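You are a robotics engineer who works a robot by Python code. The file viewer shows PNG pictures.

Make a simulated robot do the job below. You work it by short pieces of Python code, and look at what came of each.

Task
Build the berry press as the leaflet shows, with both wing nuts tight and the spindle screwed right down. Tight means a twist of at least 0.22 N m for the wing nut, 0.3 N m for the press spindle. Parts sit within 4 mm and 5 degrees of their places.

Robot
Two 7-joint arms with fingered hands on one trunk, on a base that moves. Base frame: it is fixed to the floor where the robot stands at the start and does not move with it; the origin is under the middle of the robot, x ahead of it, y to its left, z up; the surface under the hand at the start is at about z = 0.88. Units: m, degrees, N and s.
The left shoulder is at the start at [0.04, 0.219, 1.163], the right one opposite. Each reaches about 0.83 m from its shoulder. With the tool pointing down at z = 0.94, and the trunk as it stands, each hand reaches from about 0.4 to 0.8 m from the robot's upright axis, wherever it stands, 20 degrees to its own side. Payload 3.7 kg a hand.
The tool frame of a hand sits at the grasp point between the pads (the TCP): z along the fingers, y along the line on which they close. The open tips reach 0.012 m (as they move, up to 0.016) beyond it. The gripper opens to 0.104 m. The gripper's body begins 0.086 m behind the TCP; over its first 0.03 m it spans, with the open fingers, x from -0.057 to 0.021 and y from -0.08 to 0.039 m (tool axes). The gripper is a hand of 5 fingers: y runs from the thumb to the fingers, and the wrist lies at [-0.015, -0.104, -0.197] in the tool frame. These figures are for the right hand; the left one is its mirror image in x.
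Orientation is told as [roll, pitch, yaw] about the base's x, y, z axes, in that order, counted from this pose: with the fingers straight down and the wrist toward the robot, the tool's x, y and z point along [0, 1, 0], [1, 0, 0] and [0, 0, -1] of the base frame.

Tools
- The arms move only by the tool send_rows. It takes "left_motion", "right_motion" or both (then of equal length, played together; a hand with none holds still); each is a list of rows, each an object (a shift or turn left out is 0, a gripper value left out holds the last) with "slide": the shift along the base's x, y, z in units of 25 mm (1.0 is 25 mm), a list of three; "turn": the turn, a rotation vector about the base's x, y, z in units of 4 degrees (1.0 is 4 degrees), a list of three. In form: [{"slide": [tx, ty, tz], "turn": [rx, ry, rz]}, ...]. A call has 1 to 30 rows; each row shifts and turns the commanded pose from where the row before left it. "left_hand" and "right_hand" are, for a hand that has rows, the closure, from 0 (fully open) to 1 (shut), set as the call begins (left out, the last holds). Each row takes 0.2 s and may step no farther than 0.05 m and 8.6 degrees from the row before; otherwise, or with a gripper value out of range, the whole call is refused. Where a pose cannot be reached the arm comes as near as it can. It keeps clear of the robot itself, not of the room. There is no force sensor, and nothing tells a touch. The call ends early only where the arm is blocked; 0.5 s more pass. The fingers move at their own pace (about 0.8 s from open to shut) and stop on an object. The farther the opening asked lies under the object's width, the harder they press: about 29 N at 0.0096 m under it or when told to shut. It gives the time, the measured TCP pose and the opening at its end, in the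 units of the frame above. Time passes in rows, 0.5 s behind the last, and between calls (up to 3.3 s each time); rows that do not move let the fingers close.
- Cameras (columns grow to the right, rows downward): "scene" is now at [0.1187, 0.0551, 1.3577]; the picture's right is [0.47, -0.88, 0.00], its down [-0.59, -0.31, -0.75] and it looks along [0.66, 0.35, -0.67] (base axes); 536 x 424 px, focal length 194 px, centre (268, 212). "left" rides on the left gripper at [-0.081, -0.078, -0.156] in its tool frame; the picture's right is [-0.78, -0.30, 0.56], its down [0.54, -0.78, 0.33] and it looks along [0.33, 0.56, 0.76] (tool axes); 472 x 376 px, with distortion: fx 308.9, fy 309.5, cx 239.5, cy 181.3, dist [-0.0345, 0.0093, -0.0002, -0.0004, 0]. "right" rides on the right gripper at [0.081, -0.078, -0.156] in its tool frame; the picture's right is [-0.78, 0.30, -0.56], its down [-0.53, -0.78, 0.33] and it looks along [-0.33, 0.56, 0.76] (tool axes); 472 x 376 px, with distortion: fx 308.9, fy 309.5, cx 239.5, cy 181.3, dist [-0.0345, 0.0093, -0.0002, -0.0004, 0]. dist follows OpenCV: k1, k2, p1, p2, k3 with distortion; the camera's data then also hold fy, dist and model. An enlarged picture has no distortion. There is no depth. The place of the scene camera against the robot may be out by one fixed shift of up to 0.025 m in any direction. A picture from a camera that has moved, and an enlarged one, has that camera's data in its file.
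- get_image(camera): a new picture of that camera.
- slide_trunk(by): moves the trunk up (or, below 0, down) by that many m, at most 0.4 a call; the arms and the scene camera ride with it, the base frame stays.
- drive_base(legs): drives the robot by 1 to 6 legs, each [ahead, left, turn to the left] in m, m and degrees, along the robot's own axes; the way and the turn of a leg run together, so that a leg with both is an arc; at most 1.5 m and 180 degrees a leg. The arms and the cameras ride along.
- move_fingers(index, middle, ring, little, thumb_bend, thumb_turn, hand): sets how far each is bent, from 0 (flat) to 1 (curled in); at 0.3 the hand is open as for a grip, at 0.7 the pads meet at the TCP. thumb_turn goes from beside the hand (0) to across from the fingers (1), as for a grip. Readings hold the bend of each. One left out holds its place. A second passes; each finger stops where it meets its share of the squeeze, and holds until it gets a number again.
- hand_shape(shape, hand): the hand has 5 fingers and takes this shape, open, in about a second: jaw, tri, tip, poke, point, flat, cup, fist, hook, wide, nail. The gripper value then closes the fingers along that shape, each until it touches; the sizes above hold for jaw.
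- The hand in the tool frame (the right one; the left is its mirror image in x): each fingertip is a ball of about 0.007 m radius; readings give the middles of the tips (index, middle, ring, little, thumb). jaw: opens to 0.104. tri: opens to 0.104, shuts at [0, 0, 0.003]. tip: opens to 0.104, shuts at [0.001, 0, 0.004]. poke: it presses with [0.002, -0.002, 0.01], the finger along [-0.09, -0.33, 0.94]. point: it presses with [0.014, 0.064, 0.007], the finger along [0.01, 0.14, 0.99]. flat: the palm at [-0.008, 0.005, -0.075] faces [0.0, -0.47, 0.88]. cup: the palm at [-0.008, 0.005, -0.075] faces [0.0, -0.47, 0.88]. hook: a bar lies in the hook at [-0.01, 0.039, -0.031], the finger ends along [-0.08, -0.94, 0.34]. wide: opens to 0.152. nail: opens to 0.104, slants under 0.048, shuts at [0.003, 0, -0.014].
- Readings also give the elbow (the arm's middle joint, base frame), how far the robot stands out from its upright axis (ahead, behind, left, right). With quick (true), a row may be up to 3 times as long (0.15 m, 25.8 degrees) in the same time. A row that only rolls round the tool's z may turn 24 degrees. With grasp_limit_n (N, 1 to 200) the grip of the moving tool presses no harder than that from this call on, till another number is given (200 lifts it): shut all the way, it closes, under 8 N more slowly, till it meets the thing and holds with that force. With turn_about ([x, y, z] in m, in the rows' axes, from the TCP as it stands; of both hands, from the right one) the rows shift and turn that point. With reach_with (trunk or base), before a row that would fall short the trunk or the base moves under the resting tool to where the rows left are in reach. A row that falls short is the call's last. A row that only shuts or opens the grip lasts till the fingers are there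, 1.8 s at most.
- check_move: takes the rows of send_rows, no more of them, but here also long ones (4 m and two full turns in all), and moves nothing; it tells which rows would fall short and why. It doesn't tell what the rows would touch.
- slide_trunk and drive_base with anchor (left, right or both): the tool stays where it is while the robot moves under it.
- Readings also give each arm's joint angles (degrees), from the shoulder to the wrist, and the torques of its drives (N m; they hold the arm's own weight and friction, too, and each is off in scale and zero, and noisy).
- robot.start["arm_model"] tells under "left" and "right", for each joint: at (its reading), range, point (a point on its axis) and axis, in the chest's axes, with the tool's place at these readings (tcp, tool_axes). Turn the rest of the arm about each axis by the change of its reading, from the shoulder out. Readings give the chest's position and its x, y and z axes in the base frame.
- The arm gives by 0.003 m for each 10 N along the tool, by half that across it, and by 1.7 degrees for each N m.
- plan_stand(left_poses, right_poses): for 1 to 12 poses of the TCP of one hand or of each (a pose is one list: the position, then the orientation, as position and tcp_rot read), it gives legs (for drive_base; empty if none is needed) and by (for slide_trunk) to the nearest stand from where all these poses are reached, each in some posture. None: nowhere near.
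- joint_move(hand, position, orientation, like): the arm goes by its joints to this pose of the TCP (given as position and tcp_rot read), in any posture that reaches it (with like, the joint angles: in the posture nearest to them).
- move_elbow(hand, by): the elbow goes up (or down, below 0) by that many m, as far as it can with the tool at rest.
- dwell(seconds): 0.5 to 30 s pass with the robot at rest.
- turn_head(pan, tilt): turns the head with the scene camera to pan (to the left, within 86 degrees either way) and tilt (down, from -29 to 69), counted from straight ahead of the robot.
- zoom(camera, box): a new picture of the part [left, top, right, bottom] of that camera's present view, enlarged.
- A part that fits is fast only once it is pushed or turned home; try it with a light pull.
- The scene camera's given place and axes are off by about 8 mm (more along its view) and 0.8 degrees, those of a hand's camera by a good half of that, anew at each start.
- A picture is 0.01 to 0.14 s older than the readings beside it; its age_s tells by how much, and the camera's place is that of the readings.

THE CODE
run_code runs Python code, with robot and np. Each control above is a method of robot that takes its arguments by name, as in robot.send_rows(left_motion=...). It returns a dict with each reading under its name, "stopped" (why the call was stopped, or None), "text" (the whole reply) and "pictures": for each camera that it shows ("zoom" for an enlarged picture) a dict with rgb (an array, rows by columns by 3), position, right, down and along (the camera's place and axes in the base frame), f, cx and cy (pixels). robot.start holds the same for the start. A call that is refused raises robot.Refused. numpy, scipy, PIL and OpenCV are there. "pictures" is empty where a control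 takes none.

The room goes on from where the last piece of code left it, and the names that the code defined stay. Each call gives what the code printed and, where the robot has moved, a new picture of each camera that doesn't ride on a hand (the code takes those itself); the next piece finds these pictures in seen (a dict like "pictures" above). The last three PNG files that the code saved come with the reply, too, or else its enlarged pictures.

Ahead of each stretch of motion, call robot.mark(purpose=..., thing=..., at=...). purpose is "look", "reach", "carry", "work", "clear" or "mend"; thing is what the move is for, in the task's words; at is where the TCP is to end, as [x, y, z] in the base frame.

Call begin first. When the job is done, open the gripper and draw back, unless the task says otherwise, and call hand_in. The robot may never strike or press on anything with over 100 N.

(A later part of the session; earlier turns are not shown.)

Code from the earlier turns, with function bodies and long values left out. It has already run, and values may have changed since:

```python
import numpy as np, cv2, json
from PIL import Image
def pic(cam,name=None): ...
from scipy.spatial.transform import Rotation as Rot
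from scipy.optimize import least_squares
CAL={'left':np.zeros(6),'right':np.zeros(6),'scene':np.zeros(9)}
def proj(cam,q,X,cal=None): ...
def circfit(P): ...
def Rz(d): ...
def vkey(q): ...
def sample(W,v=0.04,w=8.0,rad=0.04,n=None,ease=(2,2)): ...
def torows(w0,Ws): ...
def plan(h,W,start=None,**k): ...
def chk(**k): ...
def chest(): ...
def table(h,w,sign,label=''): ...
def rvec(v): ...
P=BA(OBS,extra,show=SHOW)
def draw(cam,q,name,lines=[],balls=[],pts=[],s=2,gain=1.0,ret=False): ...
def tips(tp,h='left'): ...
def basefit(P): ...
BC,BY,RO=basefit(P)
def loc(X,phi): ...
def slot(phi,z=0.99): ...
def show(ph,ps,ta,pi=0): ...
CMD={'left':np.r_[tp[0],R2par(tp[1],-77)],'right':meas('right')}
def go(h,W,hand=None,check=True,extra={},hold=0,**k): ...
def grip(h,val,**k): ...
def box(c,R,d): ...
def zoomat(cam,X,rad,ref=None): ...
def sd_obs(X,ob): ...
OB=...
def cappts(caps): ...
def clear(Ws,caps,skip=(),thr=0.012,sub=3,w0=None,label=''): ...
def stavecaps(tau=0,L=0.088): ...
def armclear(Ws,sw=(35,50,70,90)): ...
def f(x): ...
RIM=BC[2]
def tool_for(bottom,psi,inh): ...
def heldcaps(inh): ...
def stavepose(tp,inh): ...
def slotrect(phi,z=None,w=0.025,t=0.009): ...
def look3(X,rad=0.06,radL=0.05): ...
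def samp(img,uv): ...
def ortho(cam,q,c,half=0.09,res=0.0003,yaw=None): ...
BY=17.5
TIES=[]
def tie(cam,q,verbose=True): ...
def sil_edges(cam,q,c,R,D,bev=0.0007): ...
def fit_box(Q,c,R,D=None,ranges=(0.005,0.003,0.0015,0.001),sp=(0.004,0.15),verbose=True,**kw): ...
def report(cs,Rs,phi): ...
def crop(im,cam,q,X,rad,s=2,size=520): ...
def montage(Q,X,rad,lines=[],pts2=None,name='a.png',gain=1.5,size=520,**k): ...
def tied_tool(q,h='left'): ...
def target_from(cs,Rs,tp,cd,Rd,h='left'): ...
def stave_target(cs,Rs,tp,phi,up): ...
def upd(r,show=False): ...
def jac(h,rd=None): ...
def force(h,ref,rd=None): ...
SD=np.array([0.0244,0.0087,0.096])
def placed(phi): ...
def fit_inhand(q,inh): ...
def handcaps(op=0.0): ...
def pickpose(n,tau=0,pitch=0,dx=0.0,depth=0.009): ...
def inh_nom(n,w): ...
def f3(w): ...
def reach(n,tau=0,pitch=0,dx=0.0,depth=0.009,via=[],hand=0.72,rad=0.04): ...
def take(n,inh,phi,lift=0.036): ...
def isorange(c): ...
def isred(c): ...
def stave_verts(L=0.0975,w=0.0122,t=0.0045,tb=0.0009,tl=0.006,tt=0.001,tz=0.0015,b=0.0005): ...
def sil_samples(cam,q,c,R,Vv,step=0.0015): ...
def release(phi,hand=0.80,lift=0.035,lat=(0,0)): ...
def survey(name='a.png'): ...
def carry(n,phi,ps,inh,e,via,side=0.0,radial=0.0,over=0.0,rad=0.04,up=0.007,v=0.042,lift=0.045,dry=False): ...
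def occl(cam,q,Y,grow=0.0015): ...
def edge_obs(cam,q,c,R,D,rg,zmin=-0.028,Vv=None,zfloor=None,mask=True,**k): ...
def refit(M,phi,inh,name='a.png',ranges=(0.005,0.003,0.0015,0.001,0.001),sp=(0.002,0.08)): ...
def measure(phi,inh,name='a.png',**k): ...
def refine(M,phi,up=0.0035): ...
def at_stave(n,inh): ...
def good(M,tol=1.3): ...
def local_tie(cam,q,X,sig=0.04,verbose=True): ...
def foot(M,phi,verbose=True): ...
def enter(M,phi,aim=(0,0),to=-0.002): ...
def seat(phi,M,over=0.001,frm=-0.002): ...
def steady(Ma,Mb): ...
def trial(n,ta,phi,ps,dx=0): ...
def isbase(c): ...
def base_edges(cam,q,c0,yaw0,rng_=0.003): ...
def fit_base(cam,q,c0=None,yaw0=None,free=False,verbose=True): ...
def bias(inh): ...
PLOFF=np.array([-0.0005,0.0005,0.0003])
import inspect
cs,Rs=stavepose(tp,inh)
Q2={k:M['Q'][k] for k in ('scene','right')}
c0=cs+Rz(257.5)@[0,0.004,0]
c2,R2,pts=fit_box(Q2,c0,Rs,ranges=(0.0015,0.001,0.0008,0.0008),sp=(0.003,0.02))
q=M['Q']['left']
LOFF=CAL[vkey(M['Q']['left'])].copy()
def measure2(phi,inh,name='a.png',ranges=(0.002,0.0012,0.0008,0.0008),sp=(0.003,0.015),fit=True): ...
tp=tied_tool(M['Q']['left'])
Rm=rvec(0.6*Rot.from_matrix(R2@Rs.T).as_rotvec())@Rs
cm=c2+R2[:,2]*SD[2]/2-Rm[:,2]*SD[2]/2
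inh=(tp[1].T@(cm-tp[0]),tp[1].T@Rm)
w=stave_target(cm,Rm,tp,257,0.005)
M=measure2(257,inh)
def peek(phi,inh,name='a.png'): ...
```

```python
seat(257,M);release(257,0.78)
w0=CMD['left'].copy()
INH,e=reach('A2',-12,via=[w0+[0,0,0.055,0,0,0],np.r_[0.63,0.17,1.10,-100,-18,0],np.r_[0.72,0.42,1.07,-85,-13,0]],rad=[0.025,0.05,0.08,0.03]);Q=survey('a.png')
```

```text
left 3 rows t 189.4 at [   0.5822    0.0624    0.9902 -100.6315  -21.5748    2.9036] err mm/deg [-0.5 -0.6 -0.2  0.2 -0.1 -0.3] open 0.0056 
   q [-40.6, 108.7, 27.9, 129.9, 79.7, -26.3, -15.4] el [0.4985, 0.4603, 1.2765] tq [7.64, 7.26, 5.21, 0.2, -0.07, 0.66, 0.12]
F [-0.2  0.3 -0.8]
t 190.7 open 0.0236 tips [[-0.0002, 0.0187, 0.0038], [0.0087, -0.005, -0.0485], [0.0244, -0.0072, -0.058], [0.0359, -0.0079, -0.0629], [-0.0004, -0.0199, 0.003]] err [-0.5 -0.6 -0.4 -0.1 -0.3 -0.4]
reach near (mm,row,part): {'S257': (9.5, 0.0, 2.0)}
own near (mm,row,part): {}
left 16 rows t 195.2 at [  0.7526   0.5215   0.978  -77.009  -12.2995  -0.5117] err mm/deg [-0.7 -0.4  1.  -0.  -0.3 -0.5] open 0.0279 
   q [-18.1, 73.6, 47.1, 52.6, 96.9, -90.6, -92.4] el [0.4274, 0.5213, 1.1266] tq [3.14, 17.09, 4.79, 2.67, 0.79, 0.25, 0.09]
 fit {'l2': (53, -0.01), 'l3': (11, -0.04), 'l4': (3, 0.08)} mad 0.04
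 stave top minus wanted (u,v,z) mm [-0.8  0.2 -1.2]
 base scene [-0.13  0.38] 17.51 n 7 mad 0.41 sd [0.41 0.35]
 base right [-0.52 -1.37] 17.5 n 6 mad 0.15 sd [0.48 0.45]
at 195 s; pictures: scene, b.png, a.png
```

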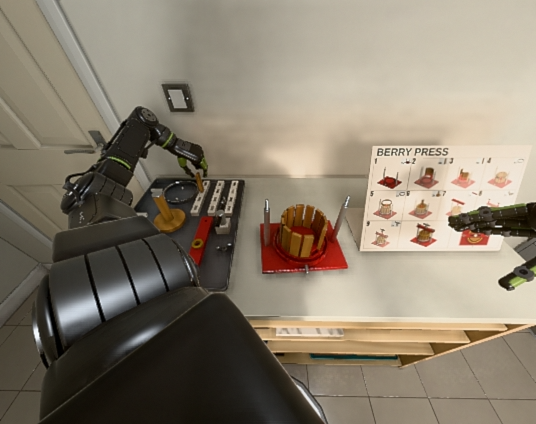

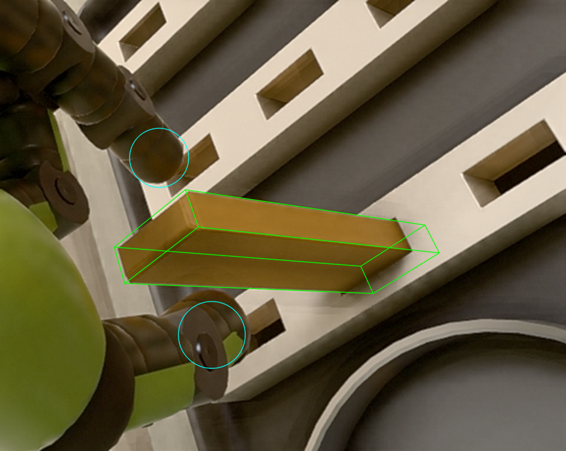

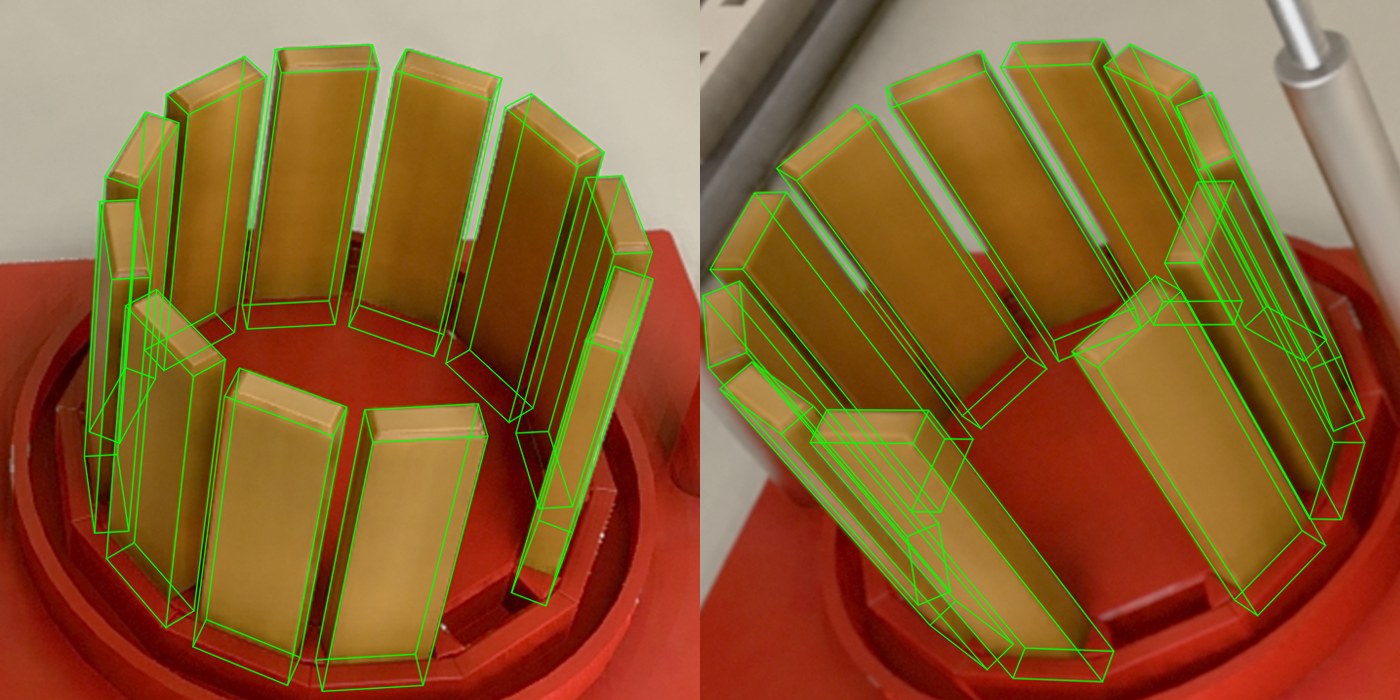

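```python
HP=np.array([0.746,0.616,0.894])
QH={'left':pic('left'),'scene':zoomat('scene',HP,0.09)}
QHz=zoomat('left',HP,0.08)
draw('scene',QH['scene'],'b.png');draw('left',QH['left'],'c.png')
M=carry('A2',227,-133,bias(INH),e*0.5,[[0.71,0.37,1.065,-98,-12,0],[0.60,0.17,1.116,-122,-12,0]],radial=0.004,side=0.000,over=0.096,rad=[0.05,0.04,0.012],up=0.011,dry=True)
w1=tool_for(slot(227,RIM-0.014)+PLOFF,-133+BY-17,bias(INH));print(w1)
armclear([w1],sw=(35,50,70))
```

```text
hand near (mm,row,part): {'S197': (12.0, 20.0, 12.0), 'S257': (10.7, 20.0, 12.0)}
stave near (mm,row,part): {'S197': (5.7, 13.7, 0.0)}
20
[   0.5561    0.0762    0.9919 -131.9145  -11.9865    2.7   ]
swivel 35 (np.float64(-0.004), 'rodL', 0, 37)
swivel 50 (np.float64(0.018), 'rodL', 0, 52)
swivel 70 (np.float64(0.046), 'rodL', 0, 72)
at 195 s; pictures: scene, b.png, c.png
```

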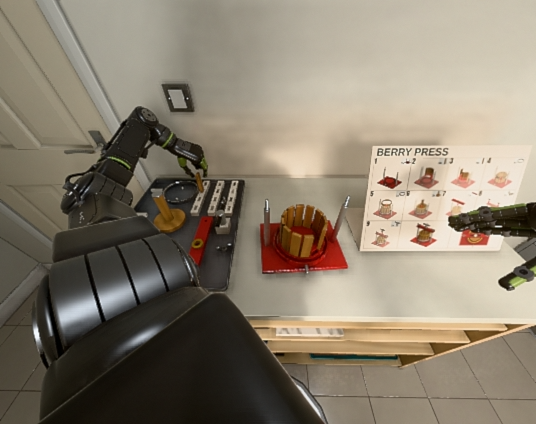

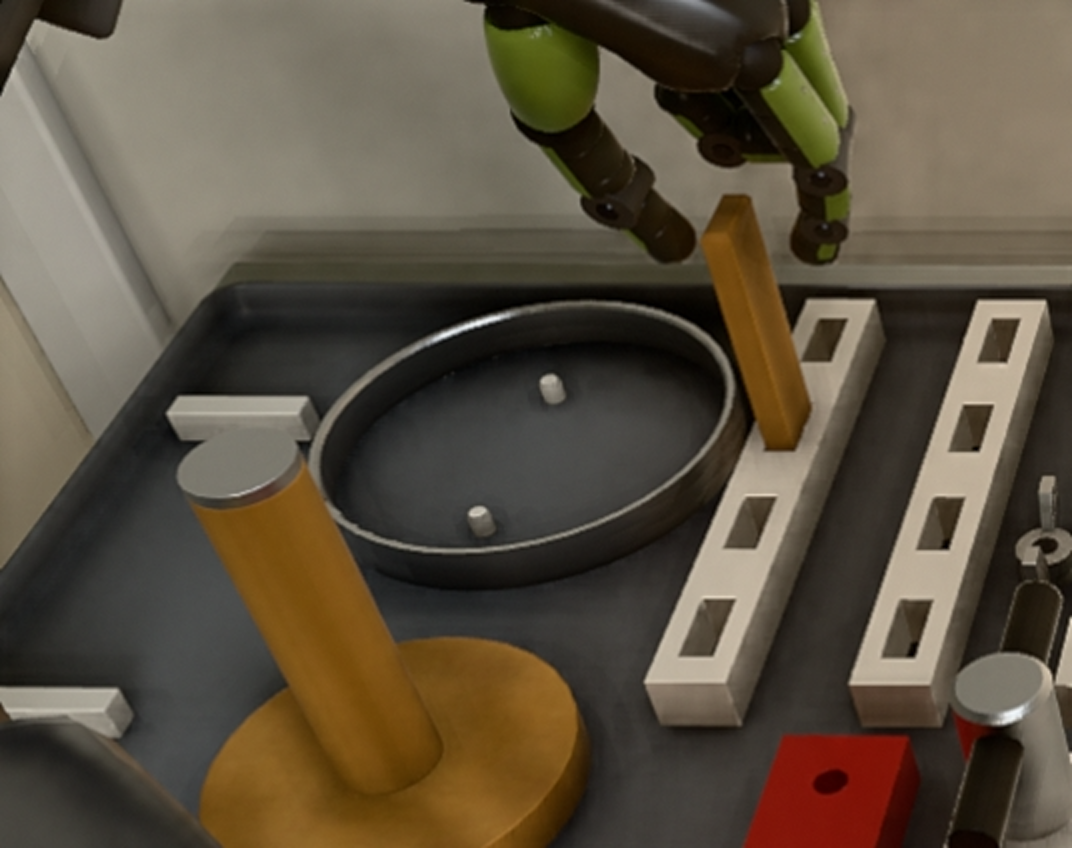

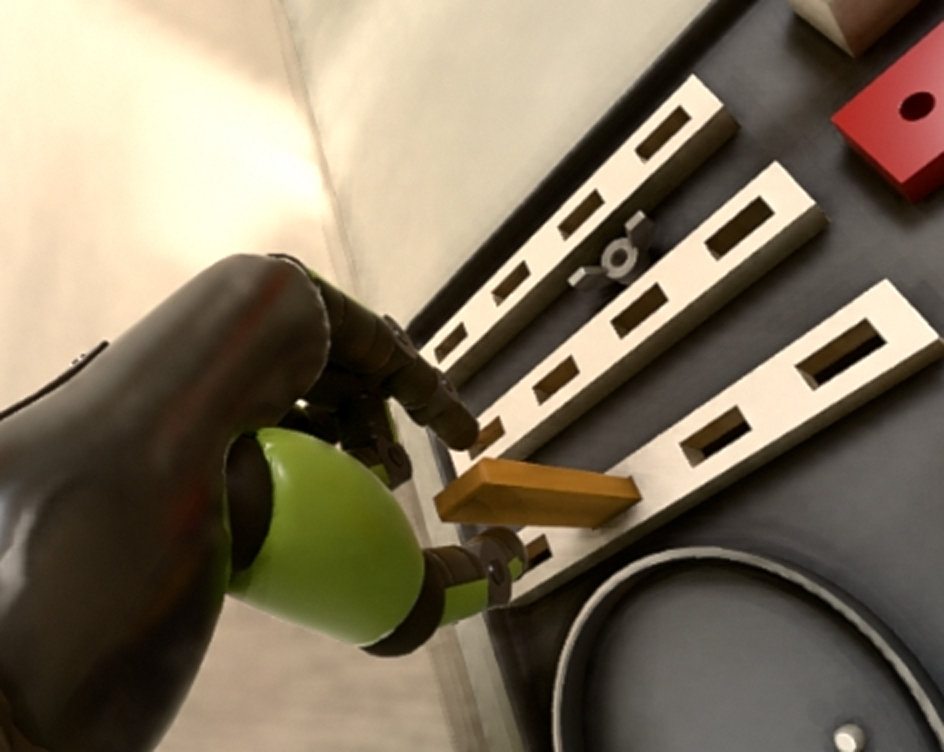

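```python
QN2={'left':zoomat('left',P['wn2'],0.035),'scene':zoomat('scene',P['wn2'],0.035)}
_measure=measure
def measure(phi,inh,name='a.png',**k): return measure2(phi,inh,name,ranges=(0.003,0.002,0.0012,0.0008),sp=(0.003,0.02))
M=carry('A2',227,-133,bias(INH),e*0.5,[[0.71,0.37,1.065,-98,-12,0],[0.60,0.17,1.116,-122,-12,0]],radial=0.004,side=0.000,over=0.096,rad=[0.05,0.04,0.012],up=0.011)
```

```text
hand near (mm,row,part): {'S197': (12.0, 20.0, 12.0), 'S257': (10.7, 20.0, 12.0)}
stave near (mm,row,part): {'S197': (5.7, 13.7, 0.0)}
t 196.9 open 0.0061 tips [[-0.0006, 0.0084, 0.0035], [0.0084, -0.0037, -0.0511], [0.0244, -0.0069, -0.059], [0.036, -0.008, -0.0647], [0.0, -0.0118, 0.0028]] err [-1.2 -0.6  1.3  0.  -0.3 -0.4]
20 rows t 201.3 err [-3.4 -1.6 -1.  -0.3 -0.2 -0.2] [-43.6, 113.1, 35.9, 116.4, 138.0, -48.2, -81.4] [0.5087, 0.4397, 1.2853] [-0.0017, 0.0064, 0.004] [-0.0013, -0.0119, 0.0033]
no tie scene
no tie right
 fit {'r0': (14, 0.07), 'r1': (3, 0.45), 'r2': (97, 0.19), 's0': (14, -0.33), 's2': (83, -0.01)} mad 0.13
 bottom off (radial,tangent,up) mm [ 4.49 -1.68  9.3 ]  lean deg (radial,tangent) [0.62 0.47] yaw 0.16
at 201 s; pictures: scene, a.png
```

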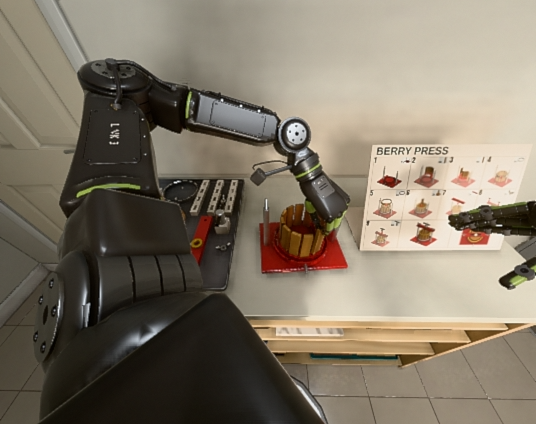

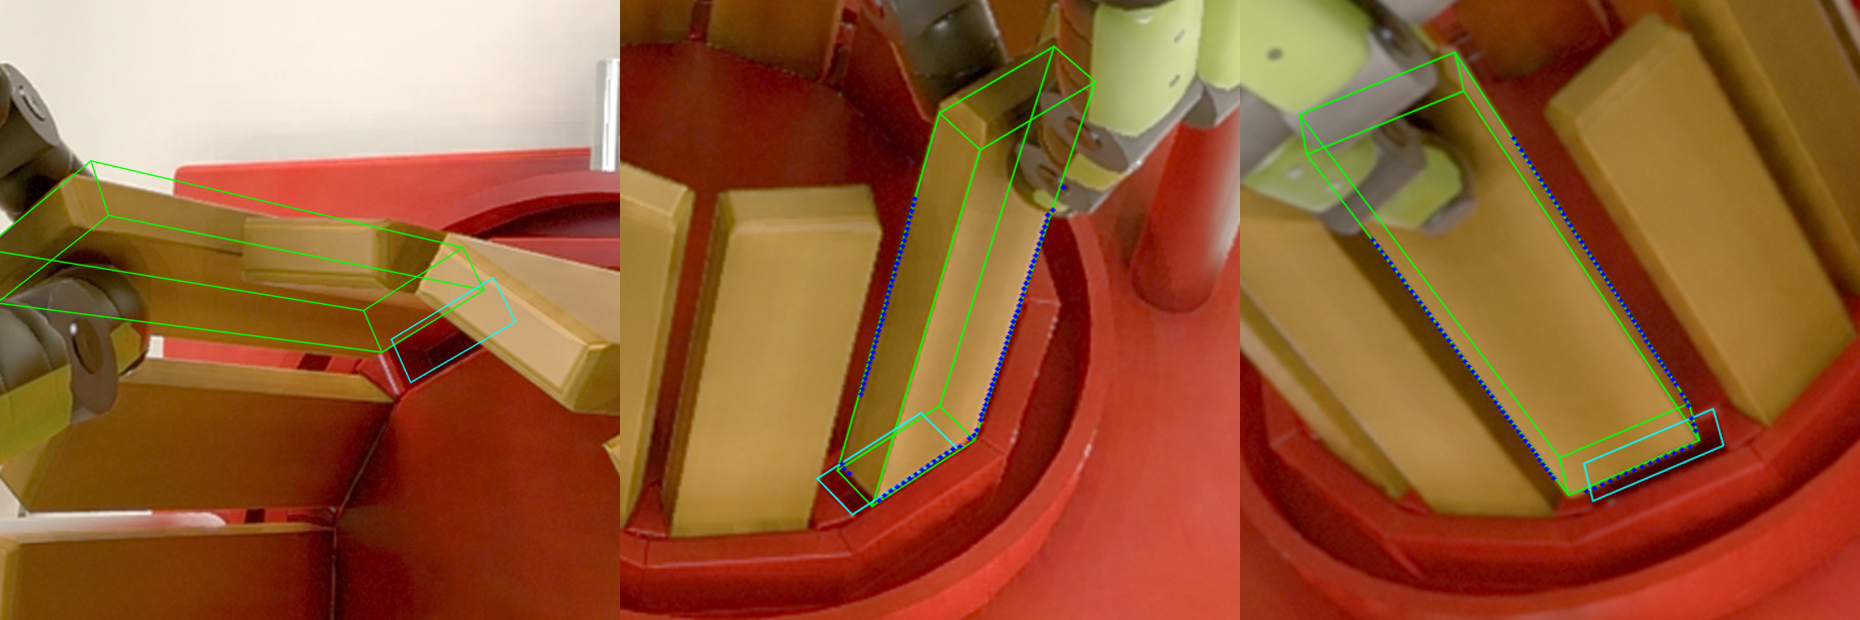

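```python
for t in TIES[-8:]: print(t[0],np.round((BC-t[2])*1000,2))
DEF={c:np.r_[np.median([BC-t[2] for t in TIES[-14:] if t[0]==c],0),0,0,0] for c in ('scene','right')};print(DEF)
_tie=tie
def tie(cam,q,verbose=True):
    if cam in DEF: CAL[vkey(q)]=DEF[cam].copy();return True
    return _tie(cam,q,verbose)
M=measure2(227,M['inh'])
```

```text
scene [ 0.1  -0.29  0.  ]
right [0.66 1.41 0.  ]
scene [-0.02 -0.32  0.  ]
right [0.59 1.44 0.  ]
scene [ 0.31 -0.53  0.  ]
right [0.64 1.42 0.  ]
scene [ 0.13 -0.38  0.  ]
right [0.52 1.37 0.  ]
{'scene': array([ 0.0001, -0.0003,  0.    ,  0.    ,  0.    ,  0.    ]), 'right': array([0.0006, 0.0014, 0.    , 0.    , 0.    , 0.    ])}
 fit {'r0': (14, -0.07), 'r1': (3, 0.4), 'r2': (96, 0.1), 's0': (14, 0.08), 's1': (3, -0.28), 's2': (92, 0.0)} mad 0.10
 bottom off (radial,tangent,up) mm [ 5.06 -1.68 11.45]  lean deg (radial,tangent) [0.33 0.5 ] yaw 0.38
at 201 s; pictures: a.png
```

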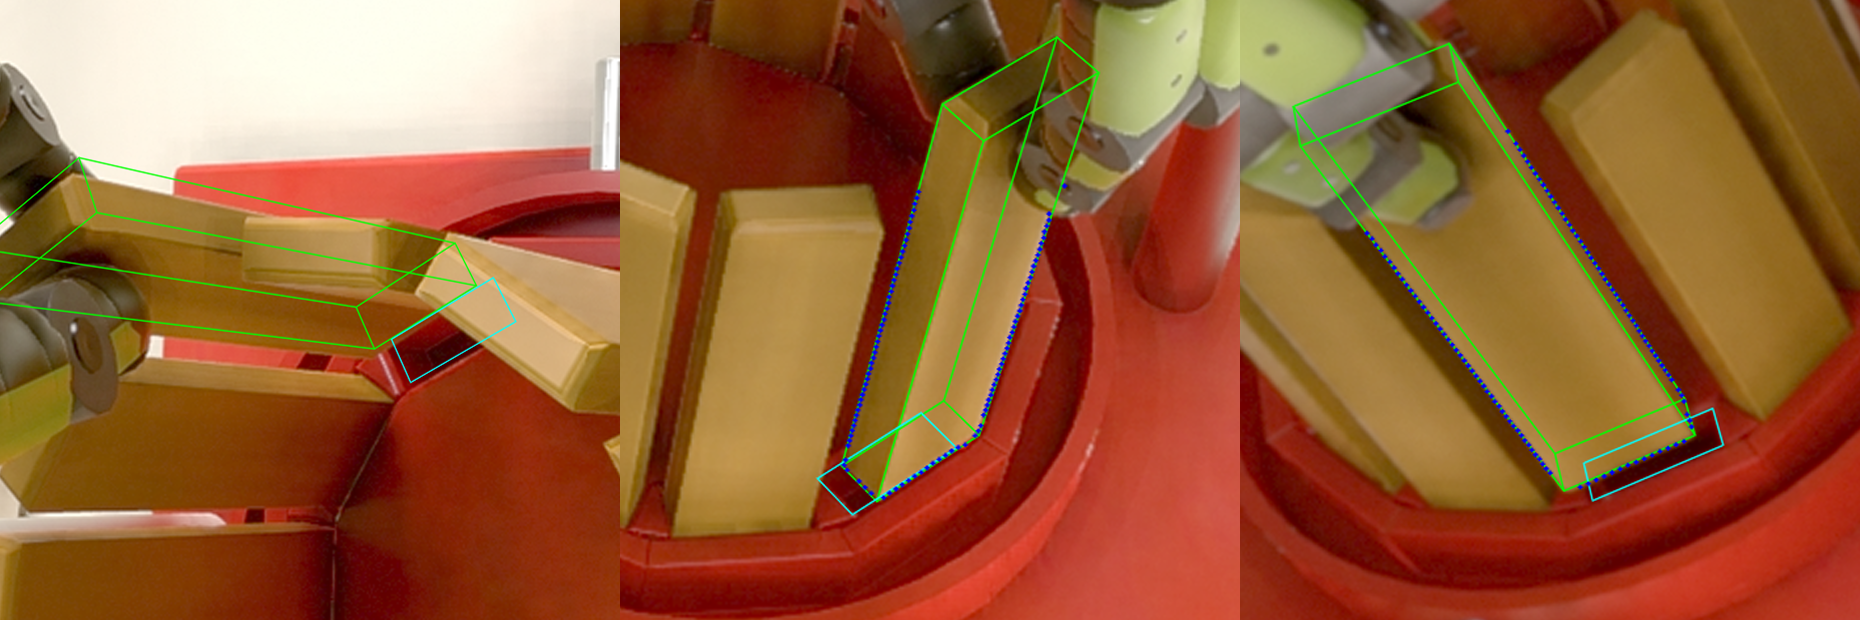

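```python
M=refine(M,227,0.005)
```

```text
[ 0.0044  0.0035 -0.0064 -0.3124 -0.4983  0.3441]
left 2 rows t 202.0 at [   0.5564    0.075     1.0102 -132.0693  -12.6846    2.8701] err mm/deg [-1.8 -1.5 -0.9  0.2 -0.2 -0.2] open 0.0055 
   q [-44.5, 112.0, 35.7, 115.7, 137.9, -48.2, -83.2] el [0.5086, 0.4444, 1.2828] tq [8.99, 6.19, 5.82, -0.41, 0.59, 0.33, 0.11]
 fit {'r0': (14, -0.03), 'r1': (2, 0.05), 'r2': (55, 0.02), 's0': (14, 0.03), 's1': (2, -0.26), 's2': (42, -0.03)} mad 0.04
 bottom off (radial,tangent,up) mm [-0.67 -0.22  5.05]  lean deg (radial,tangent) [-0.06  0.1 ] yaw 1.21
at 202 s; pictures: scene, a.png
```

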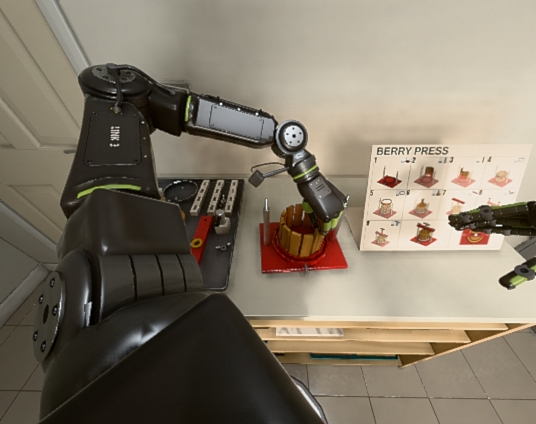

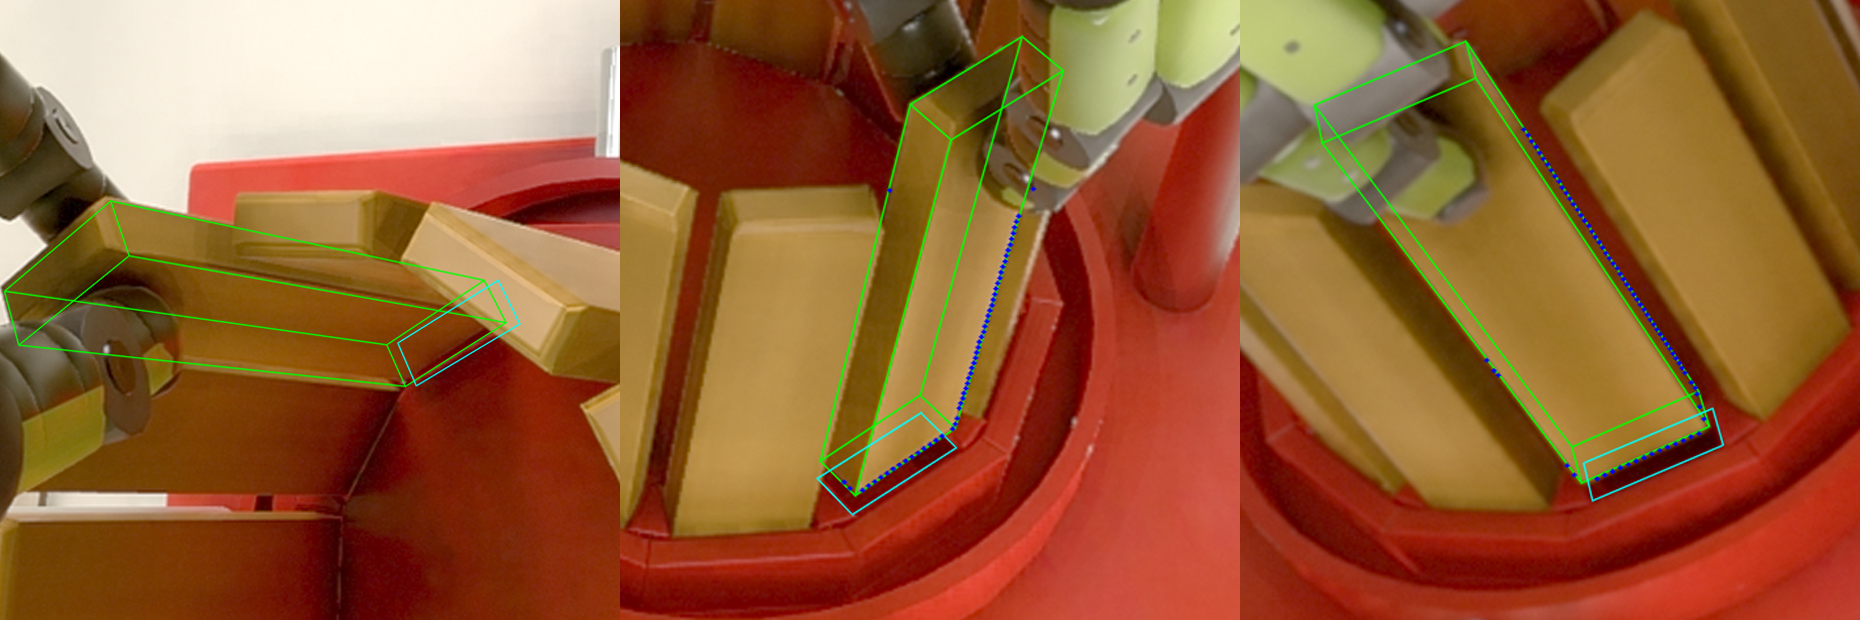

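```python
Q=enter(M,227)
```

```text
[-0.0003 -0.0006 -0.0005  0.      0.      0.    ]
t 203.3 F [-0.3 -1.5 -2.4] err [-1.7 -0.2  0.   0.2 -0.2 -0.2]
 bottom off (radial,tangent,up) mm [-2.54  0.38 -2.33]  lean deg (radial,tangent) [ 0.07 -0.01] yaw 1.19
at 203 s; pictures: scene, a.png
```

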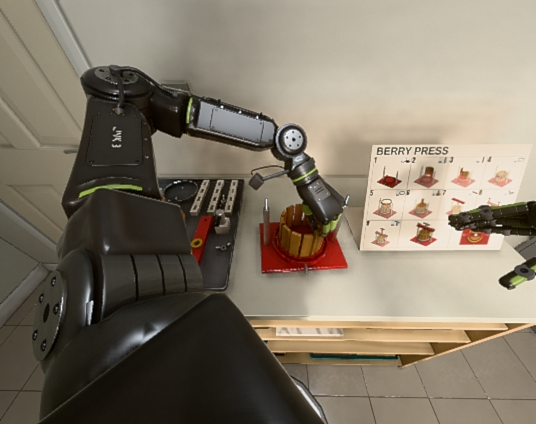

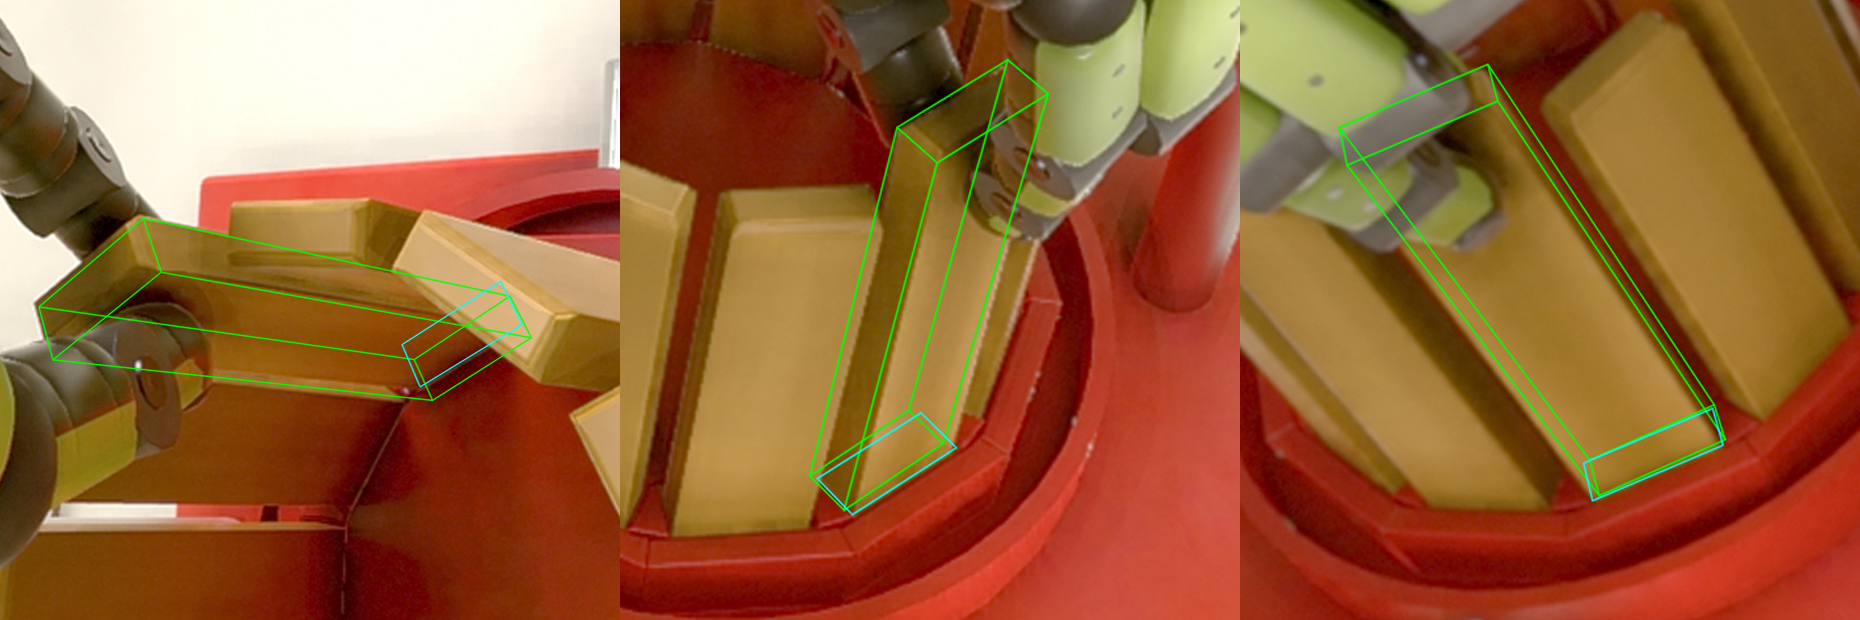

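```python
seat(227,M,over=0.0005);release(227,0.78)
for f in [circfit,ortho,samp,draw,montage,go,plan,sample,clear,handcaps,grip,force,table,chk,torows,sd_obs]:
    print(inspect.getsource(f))
print({k:(v[0],)+tuple(np.round(x,3).tolist() if hasattr(x,'__len__') and np.ndim(x)==1 else (x if np.ndim(x)==0 else 'R') for x in v[1:]) for k,v in OB.items() if k[0]!='S'})
```

```text
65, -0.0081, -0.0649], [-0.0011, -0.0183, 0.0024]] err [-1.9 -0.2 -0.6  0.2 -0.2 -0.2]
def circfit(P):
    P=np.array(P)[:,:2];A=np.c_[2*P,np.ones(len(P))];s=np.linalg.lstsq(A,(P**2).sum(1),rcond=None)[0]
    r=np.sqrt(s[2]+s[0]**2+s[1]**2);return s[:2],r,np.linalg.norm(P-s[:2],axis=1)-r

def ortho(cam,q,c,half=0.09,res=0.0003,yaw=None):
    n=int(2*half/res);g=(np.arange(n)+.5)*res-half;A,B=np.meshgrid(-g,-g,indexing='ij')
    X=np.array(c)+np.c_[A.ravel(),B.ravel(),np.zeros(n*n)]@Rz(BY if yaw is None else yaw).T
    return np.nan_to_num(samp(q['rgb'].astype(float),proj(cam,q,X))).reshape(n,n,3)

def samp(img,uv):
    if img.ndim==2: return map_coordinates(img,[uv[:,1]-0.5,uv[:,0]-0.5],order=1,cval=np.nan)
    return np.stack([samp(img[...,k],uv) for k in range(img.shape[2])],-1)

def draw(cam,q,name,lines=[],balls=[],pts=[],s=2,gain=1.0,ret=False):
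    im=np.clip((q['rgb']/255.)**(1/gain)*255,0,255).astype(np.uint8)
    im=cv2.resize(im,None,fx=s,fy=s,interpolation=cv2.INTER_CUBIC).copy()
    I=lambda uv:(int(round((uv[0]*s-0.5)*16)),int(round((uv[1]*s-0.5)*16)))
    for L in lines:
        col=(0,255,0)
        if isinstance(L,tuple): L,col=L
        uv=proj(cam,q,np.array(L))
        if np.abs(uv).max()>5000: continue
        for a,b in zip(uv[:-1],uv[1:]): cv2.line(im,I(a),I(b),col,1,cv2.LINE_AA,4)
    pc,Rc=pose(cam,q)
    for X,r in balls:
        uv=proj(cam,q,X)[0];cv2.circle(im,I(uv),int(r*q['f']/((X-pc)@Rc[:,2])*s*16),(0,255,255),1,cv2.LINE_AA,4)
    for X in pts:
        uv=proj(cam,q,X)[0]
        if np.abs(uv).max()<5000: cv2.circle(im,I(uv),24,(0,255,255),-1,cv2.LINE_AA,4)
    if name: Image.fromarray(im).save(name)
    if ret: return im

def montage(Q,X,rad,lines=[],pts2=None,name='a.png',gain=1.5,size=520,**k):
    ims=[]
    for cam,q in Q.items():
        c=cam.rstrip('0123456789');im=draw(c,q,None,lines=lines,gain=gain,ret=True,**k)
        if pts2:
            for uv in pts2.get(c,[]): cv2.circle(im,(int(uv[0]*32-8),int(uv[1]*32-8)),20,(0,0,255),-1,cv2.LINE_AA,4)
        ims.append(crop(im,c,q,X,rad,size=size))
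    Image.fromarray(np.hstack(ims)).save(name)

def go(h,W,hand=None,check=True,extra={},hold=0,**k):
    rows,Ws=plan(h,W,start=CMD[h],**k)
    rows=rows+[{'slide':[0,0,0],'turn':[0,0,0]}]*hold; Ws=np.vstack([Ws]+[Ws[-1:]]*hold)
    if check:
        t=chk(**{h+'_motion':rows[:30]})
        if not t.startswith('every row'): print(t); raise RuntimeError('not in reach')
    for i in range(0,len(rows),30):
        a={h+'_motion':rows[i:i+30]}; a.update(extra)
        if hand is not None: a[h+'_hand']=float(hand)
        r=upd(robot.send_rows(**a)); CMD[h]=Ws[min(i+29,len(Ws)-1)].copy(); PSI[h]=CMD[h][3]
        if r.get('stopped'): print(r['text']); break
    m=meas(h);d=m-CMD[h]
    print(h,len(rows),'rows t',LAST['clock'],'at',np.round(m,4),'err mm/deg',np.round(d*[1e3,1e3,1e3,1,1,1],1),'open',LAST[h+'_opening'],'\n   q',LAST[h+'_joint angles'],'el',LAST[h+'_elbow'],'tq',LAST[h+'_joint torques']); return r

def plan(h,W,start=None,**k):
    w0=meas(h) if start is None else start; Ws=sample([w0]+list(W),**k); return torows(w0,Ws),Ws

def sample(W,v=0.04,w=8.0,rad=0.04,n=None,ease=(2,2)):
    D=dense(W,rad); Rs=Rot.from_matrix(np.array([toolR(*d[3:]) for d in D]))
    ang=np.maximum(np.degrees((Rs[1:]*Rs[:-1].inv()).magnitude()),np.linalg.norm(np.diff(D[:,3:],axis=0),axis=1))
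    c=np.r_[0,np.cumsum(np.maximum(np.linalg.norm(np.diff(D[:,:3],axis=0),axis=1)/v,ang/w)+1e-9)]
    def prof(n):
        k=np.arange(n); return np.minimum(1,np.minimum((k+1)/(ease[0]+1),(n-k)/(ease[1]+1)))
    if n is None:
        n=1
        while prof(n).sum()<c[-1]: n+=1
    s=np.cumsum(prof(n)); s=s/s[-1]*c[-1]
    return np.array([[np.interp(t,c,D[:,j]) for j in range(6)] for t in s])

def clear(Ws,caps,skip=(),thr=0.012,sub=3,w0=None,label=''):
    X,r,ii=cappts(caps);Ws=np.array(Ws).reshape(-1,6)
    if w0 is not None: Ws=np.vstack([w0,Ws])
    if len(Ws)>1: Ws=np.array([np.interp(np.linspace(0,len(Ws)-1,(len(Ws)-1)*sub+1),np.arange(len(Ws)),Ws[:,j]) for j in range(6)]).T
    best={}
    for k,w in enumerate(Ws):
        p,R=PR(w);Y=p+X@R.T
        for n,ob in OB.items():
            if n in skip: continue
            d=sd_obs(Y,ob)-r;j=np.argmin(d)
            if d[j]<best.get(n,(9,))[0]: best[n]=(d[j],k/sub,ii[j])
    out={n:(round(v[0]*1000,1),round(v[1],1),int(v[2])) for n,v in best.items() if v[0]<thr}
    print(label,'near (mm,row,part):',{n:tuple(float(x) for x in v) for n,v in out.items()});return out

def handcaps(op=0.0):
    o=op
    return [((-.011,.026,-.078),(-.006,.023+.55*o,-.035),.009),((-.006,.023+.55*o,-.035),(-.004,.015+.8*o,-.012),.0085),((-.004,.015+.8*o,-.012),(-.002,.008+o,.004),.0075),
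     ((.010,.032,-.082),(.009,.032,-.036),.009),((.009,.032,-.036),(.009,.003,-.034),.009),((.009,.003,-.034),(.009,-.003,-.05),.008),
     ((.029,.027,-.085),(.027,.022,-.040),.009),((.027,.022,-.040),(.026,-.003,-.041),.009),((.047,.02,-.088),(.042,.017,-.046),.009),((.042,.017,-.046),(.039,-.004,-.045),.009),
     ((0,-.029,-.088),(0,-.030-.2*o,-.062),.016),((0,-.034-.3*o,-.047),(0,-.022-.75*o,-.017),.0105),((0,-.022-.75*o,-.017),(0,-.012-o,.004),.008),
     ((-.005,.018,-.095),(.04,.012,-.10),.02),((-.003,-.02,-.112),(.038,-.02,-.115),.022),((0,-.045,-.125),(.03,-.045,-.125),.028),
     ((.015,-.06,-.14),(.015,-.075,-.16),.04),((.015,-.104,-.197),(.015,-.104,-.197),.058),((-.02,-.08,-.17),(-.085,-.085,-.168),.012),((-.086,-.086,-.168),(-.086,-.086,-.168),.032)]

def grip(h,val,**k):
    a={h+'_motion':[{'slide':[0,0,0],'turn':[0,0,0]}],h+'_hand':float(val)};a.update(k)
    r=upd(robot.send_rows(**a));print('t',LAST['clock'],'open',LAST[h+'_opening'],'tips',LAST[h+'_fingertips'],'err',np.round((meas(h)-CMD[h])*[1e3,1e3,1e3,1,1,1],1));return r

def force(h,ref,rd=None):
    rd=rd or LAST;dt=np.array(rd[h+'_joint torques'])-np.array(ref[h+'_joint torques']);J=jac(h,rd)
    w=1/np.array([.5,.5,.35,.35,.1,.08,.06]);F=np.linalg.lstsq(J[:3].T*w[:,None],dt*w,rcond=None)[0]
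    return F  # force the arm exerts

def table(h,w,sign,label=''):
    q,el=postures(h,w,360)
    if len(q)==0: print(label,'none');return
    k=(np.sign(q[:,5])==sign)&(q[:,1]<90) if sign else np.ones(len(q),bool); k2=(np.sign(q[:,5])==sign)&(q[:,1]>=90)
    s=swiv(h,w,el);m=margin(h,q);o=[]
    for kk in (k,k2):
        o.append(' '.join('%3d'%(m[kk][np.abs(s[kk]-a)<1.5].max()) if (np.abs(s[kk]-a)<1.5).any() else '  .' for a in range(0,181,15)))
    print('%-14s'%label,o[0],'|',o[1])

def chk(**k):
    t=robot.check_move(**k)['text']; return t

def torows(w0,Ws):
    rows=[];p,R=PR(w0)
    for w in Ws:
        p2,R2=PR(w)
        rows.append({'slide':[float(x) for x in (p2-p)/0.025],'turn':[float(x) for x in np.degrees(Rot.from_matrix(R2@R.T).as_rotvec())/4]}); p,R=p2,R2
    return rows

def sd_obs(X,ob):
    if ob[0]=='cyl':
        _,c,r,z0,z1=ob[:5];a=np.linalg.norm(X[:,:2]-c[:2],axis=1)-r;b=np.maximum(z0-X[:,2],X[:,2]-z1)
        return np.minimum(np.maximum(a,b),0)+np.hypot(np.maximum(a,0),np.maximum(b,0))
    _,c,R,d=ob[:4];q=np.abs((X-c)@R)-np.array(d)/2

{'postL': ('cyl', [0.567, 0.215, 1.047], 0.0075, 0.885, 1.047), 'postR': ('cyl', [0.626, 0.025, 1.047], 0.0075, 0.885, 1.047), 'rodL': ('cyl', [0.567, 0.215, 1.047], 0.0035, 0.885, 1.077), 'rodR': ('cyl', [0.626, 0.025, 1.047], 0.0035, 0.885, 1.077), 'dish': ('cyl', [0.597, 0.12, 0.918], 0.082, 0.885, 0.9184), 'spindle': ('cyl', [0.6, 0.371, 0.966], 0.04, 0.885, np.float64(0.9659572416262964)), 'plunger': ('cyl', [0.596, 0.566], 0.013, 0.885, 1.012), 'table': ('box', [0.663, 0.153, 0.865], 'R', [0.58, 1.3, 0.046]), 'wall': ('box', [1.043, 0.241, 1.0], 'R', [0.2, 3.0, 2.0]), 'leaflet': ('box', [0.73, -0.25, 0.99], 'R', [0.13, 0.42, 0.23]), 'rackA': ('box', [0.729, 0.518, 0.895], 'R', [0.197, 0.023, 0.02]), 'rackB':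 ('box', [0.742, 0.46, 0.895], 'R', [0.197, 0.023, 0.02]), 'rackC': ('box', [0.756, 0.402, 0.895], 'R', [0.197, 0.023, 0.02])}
at 207 s; pictures: scene
```

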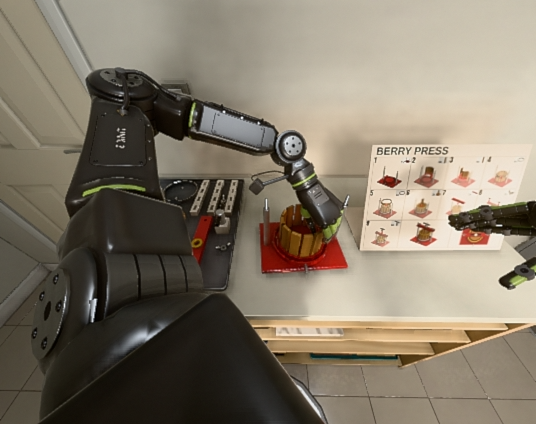

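```python
Q=survey('a.png')
def circ(c,r,R=np.eye(3),n=73):
    a=np.linspace(0,2*np.pi,n);return np.array(c)+np.c_[r*np.cos(a),r*np.sin(a),0*a]@R.T
def circ3(obs,c0,r0,fixr=False,tilt=False,zprior=None):
    # obs: list of (cam,q,uv array) on one circle
    def res(x):
        R=rvec([x[4],x[5],0]) if tilt else np.eye(3);n=R[:,2];o=[]
        for cam,q,uv in obs:
            C=proj(cam,q,circ(x[:3],r0 if fixr else x[3],R,721))
            uv=np.array(uv,float);d=np.linalg.norm(C[None]-uv[:,None],axis=2);j=np.clip(d.argmin(1),1,719)
            t=C[j+1]-C[j-1];t/=np.linalg.norm(t,axis=1)[:,None];e=uv-C[j];o+=list((e[:,0]*t[:,1]-e[:,1]*t[:,0]))
        o+=[(x[3]-r0)*50,x[4]*3,x[5]*3]
        if zprior: o.append((x[2]-zprior[0])/zprior[1])
        return np.array(o)
    s=least_squares(res,np.r_[c0,r0,0,0],x_scale=[1e-3]*4+[1e-2]*2,loss='soft_l1');print('circle',np.round(s.x[:4],4),'tilt',np.round(np.degrees(s.x[4:]),2),'rms px',np.round(np.std(s.fun),2));return s.x
sc=np.array([(315,462),(340,405),(400,356),(480,320),(580,302),(660,313),(715,348),(735,395),(715,445),(660,492),(580,530),(470,551),(390,544),(335,515)])/2
lf=np.array([(558,700),(570,640),(605,590),(655,560),(710,553),(770,568),(830,603),(890,660),(935,715)])/2
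x=circ3([('scene',QH['scene'],sc),('left',QH['left'],lf)],HP,0.065)
HC=x[:3].copy();HR=x[3]
im1=ortho('scene',QH['scene'],HC,0.12,0.0004,yaw=13);im2=ortho('scene',QH['scene'],np.r_[HC[:2],0.888],0.12,0.0004,yaw=13)
Image.fromarray(np.clip((np.hstack([im1,im2])/255)**(1/1.6)*255,0,255).astype(np.uint8)).save('c.png')
draw('scene',QH['scene'],'b.png',lines=[circ(HC,HR),circ(np.r_[HC[:2],0.888],HR+0.001)],gain=1.5)
```

```text
circle [0.7375 0.6123 0.9021 0.0657] tilt [0. 0.] rms px 1.3
at 207 s; pictures: a.png, c.png, b.png
```

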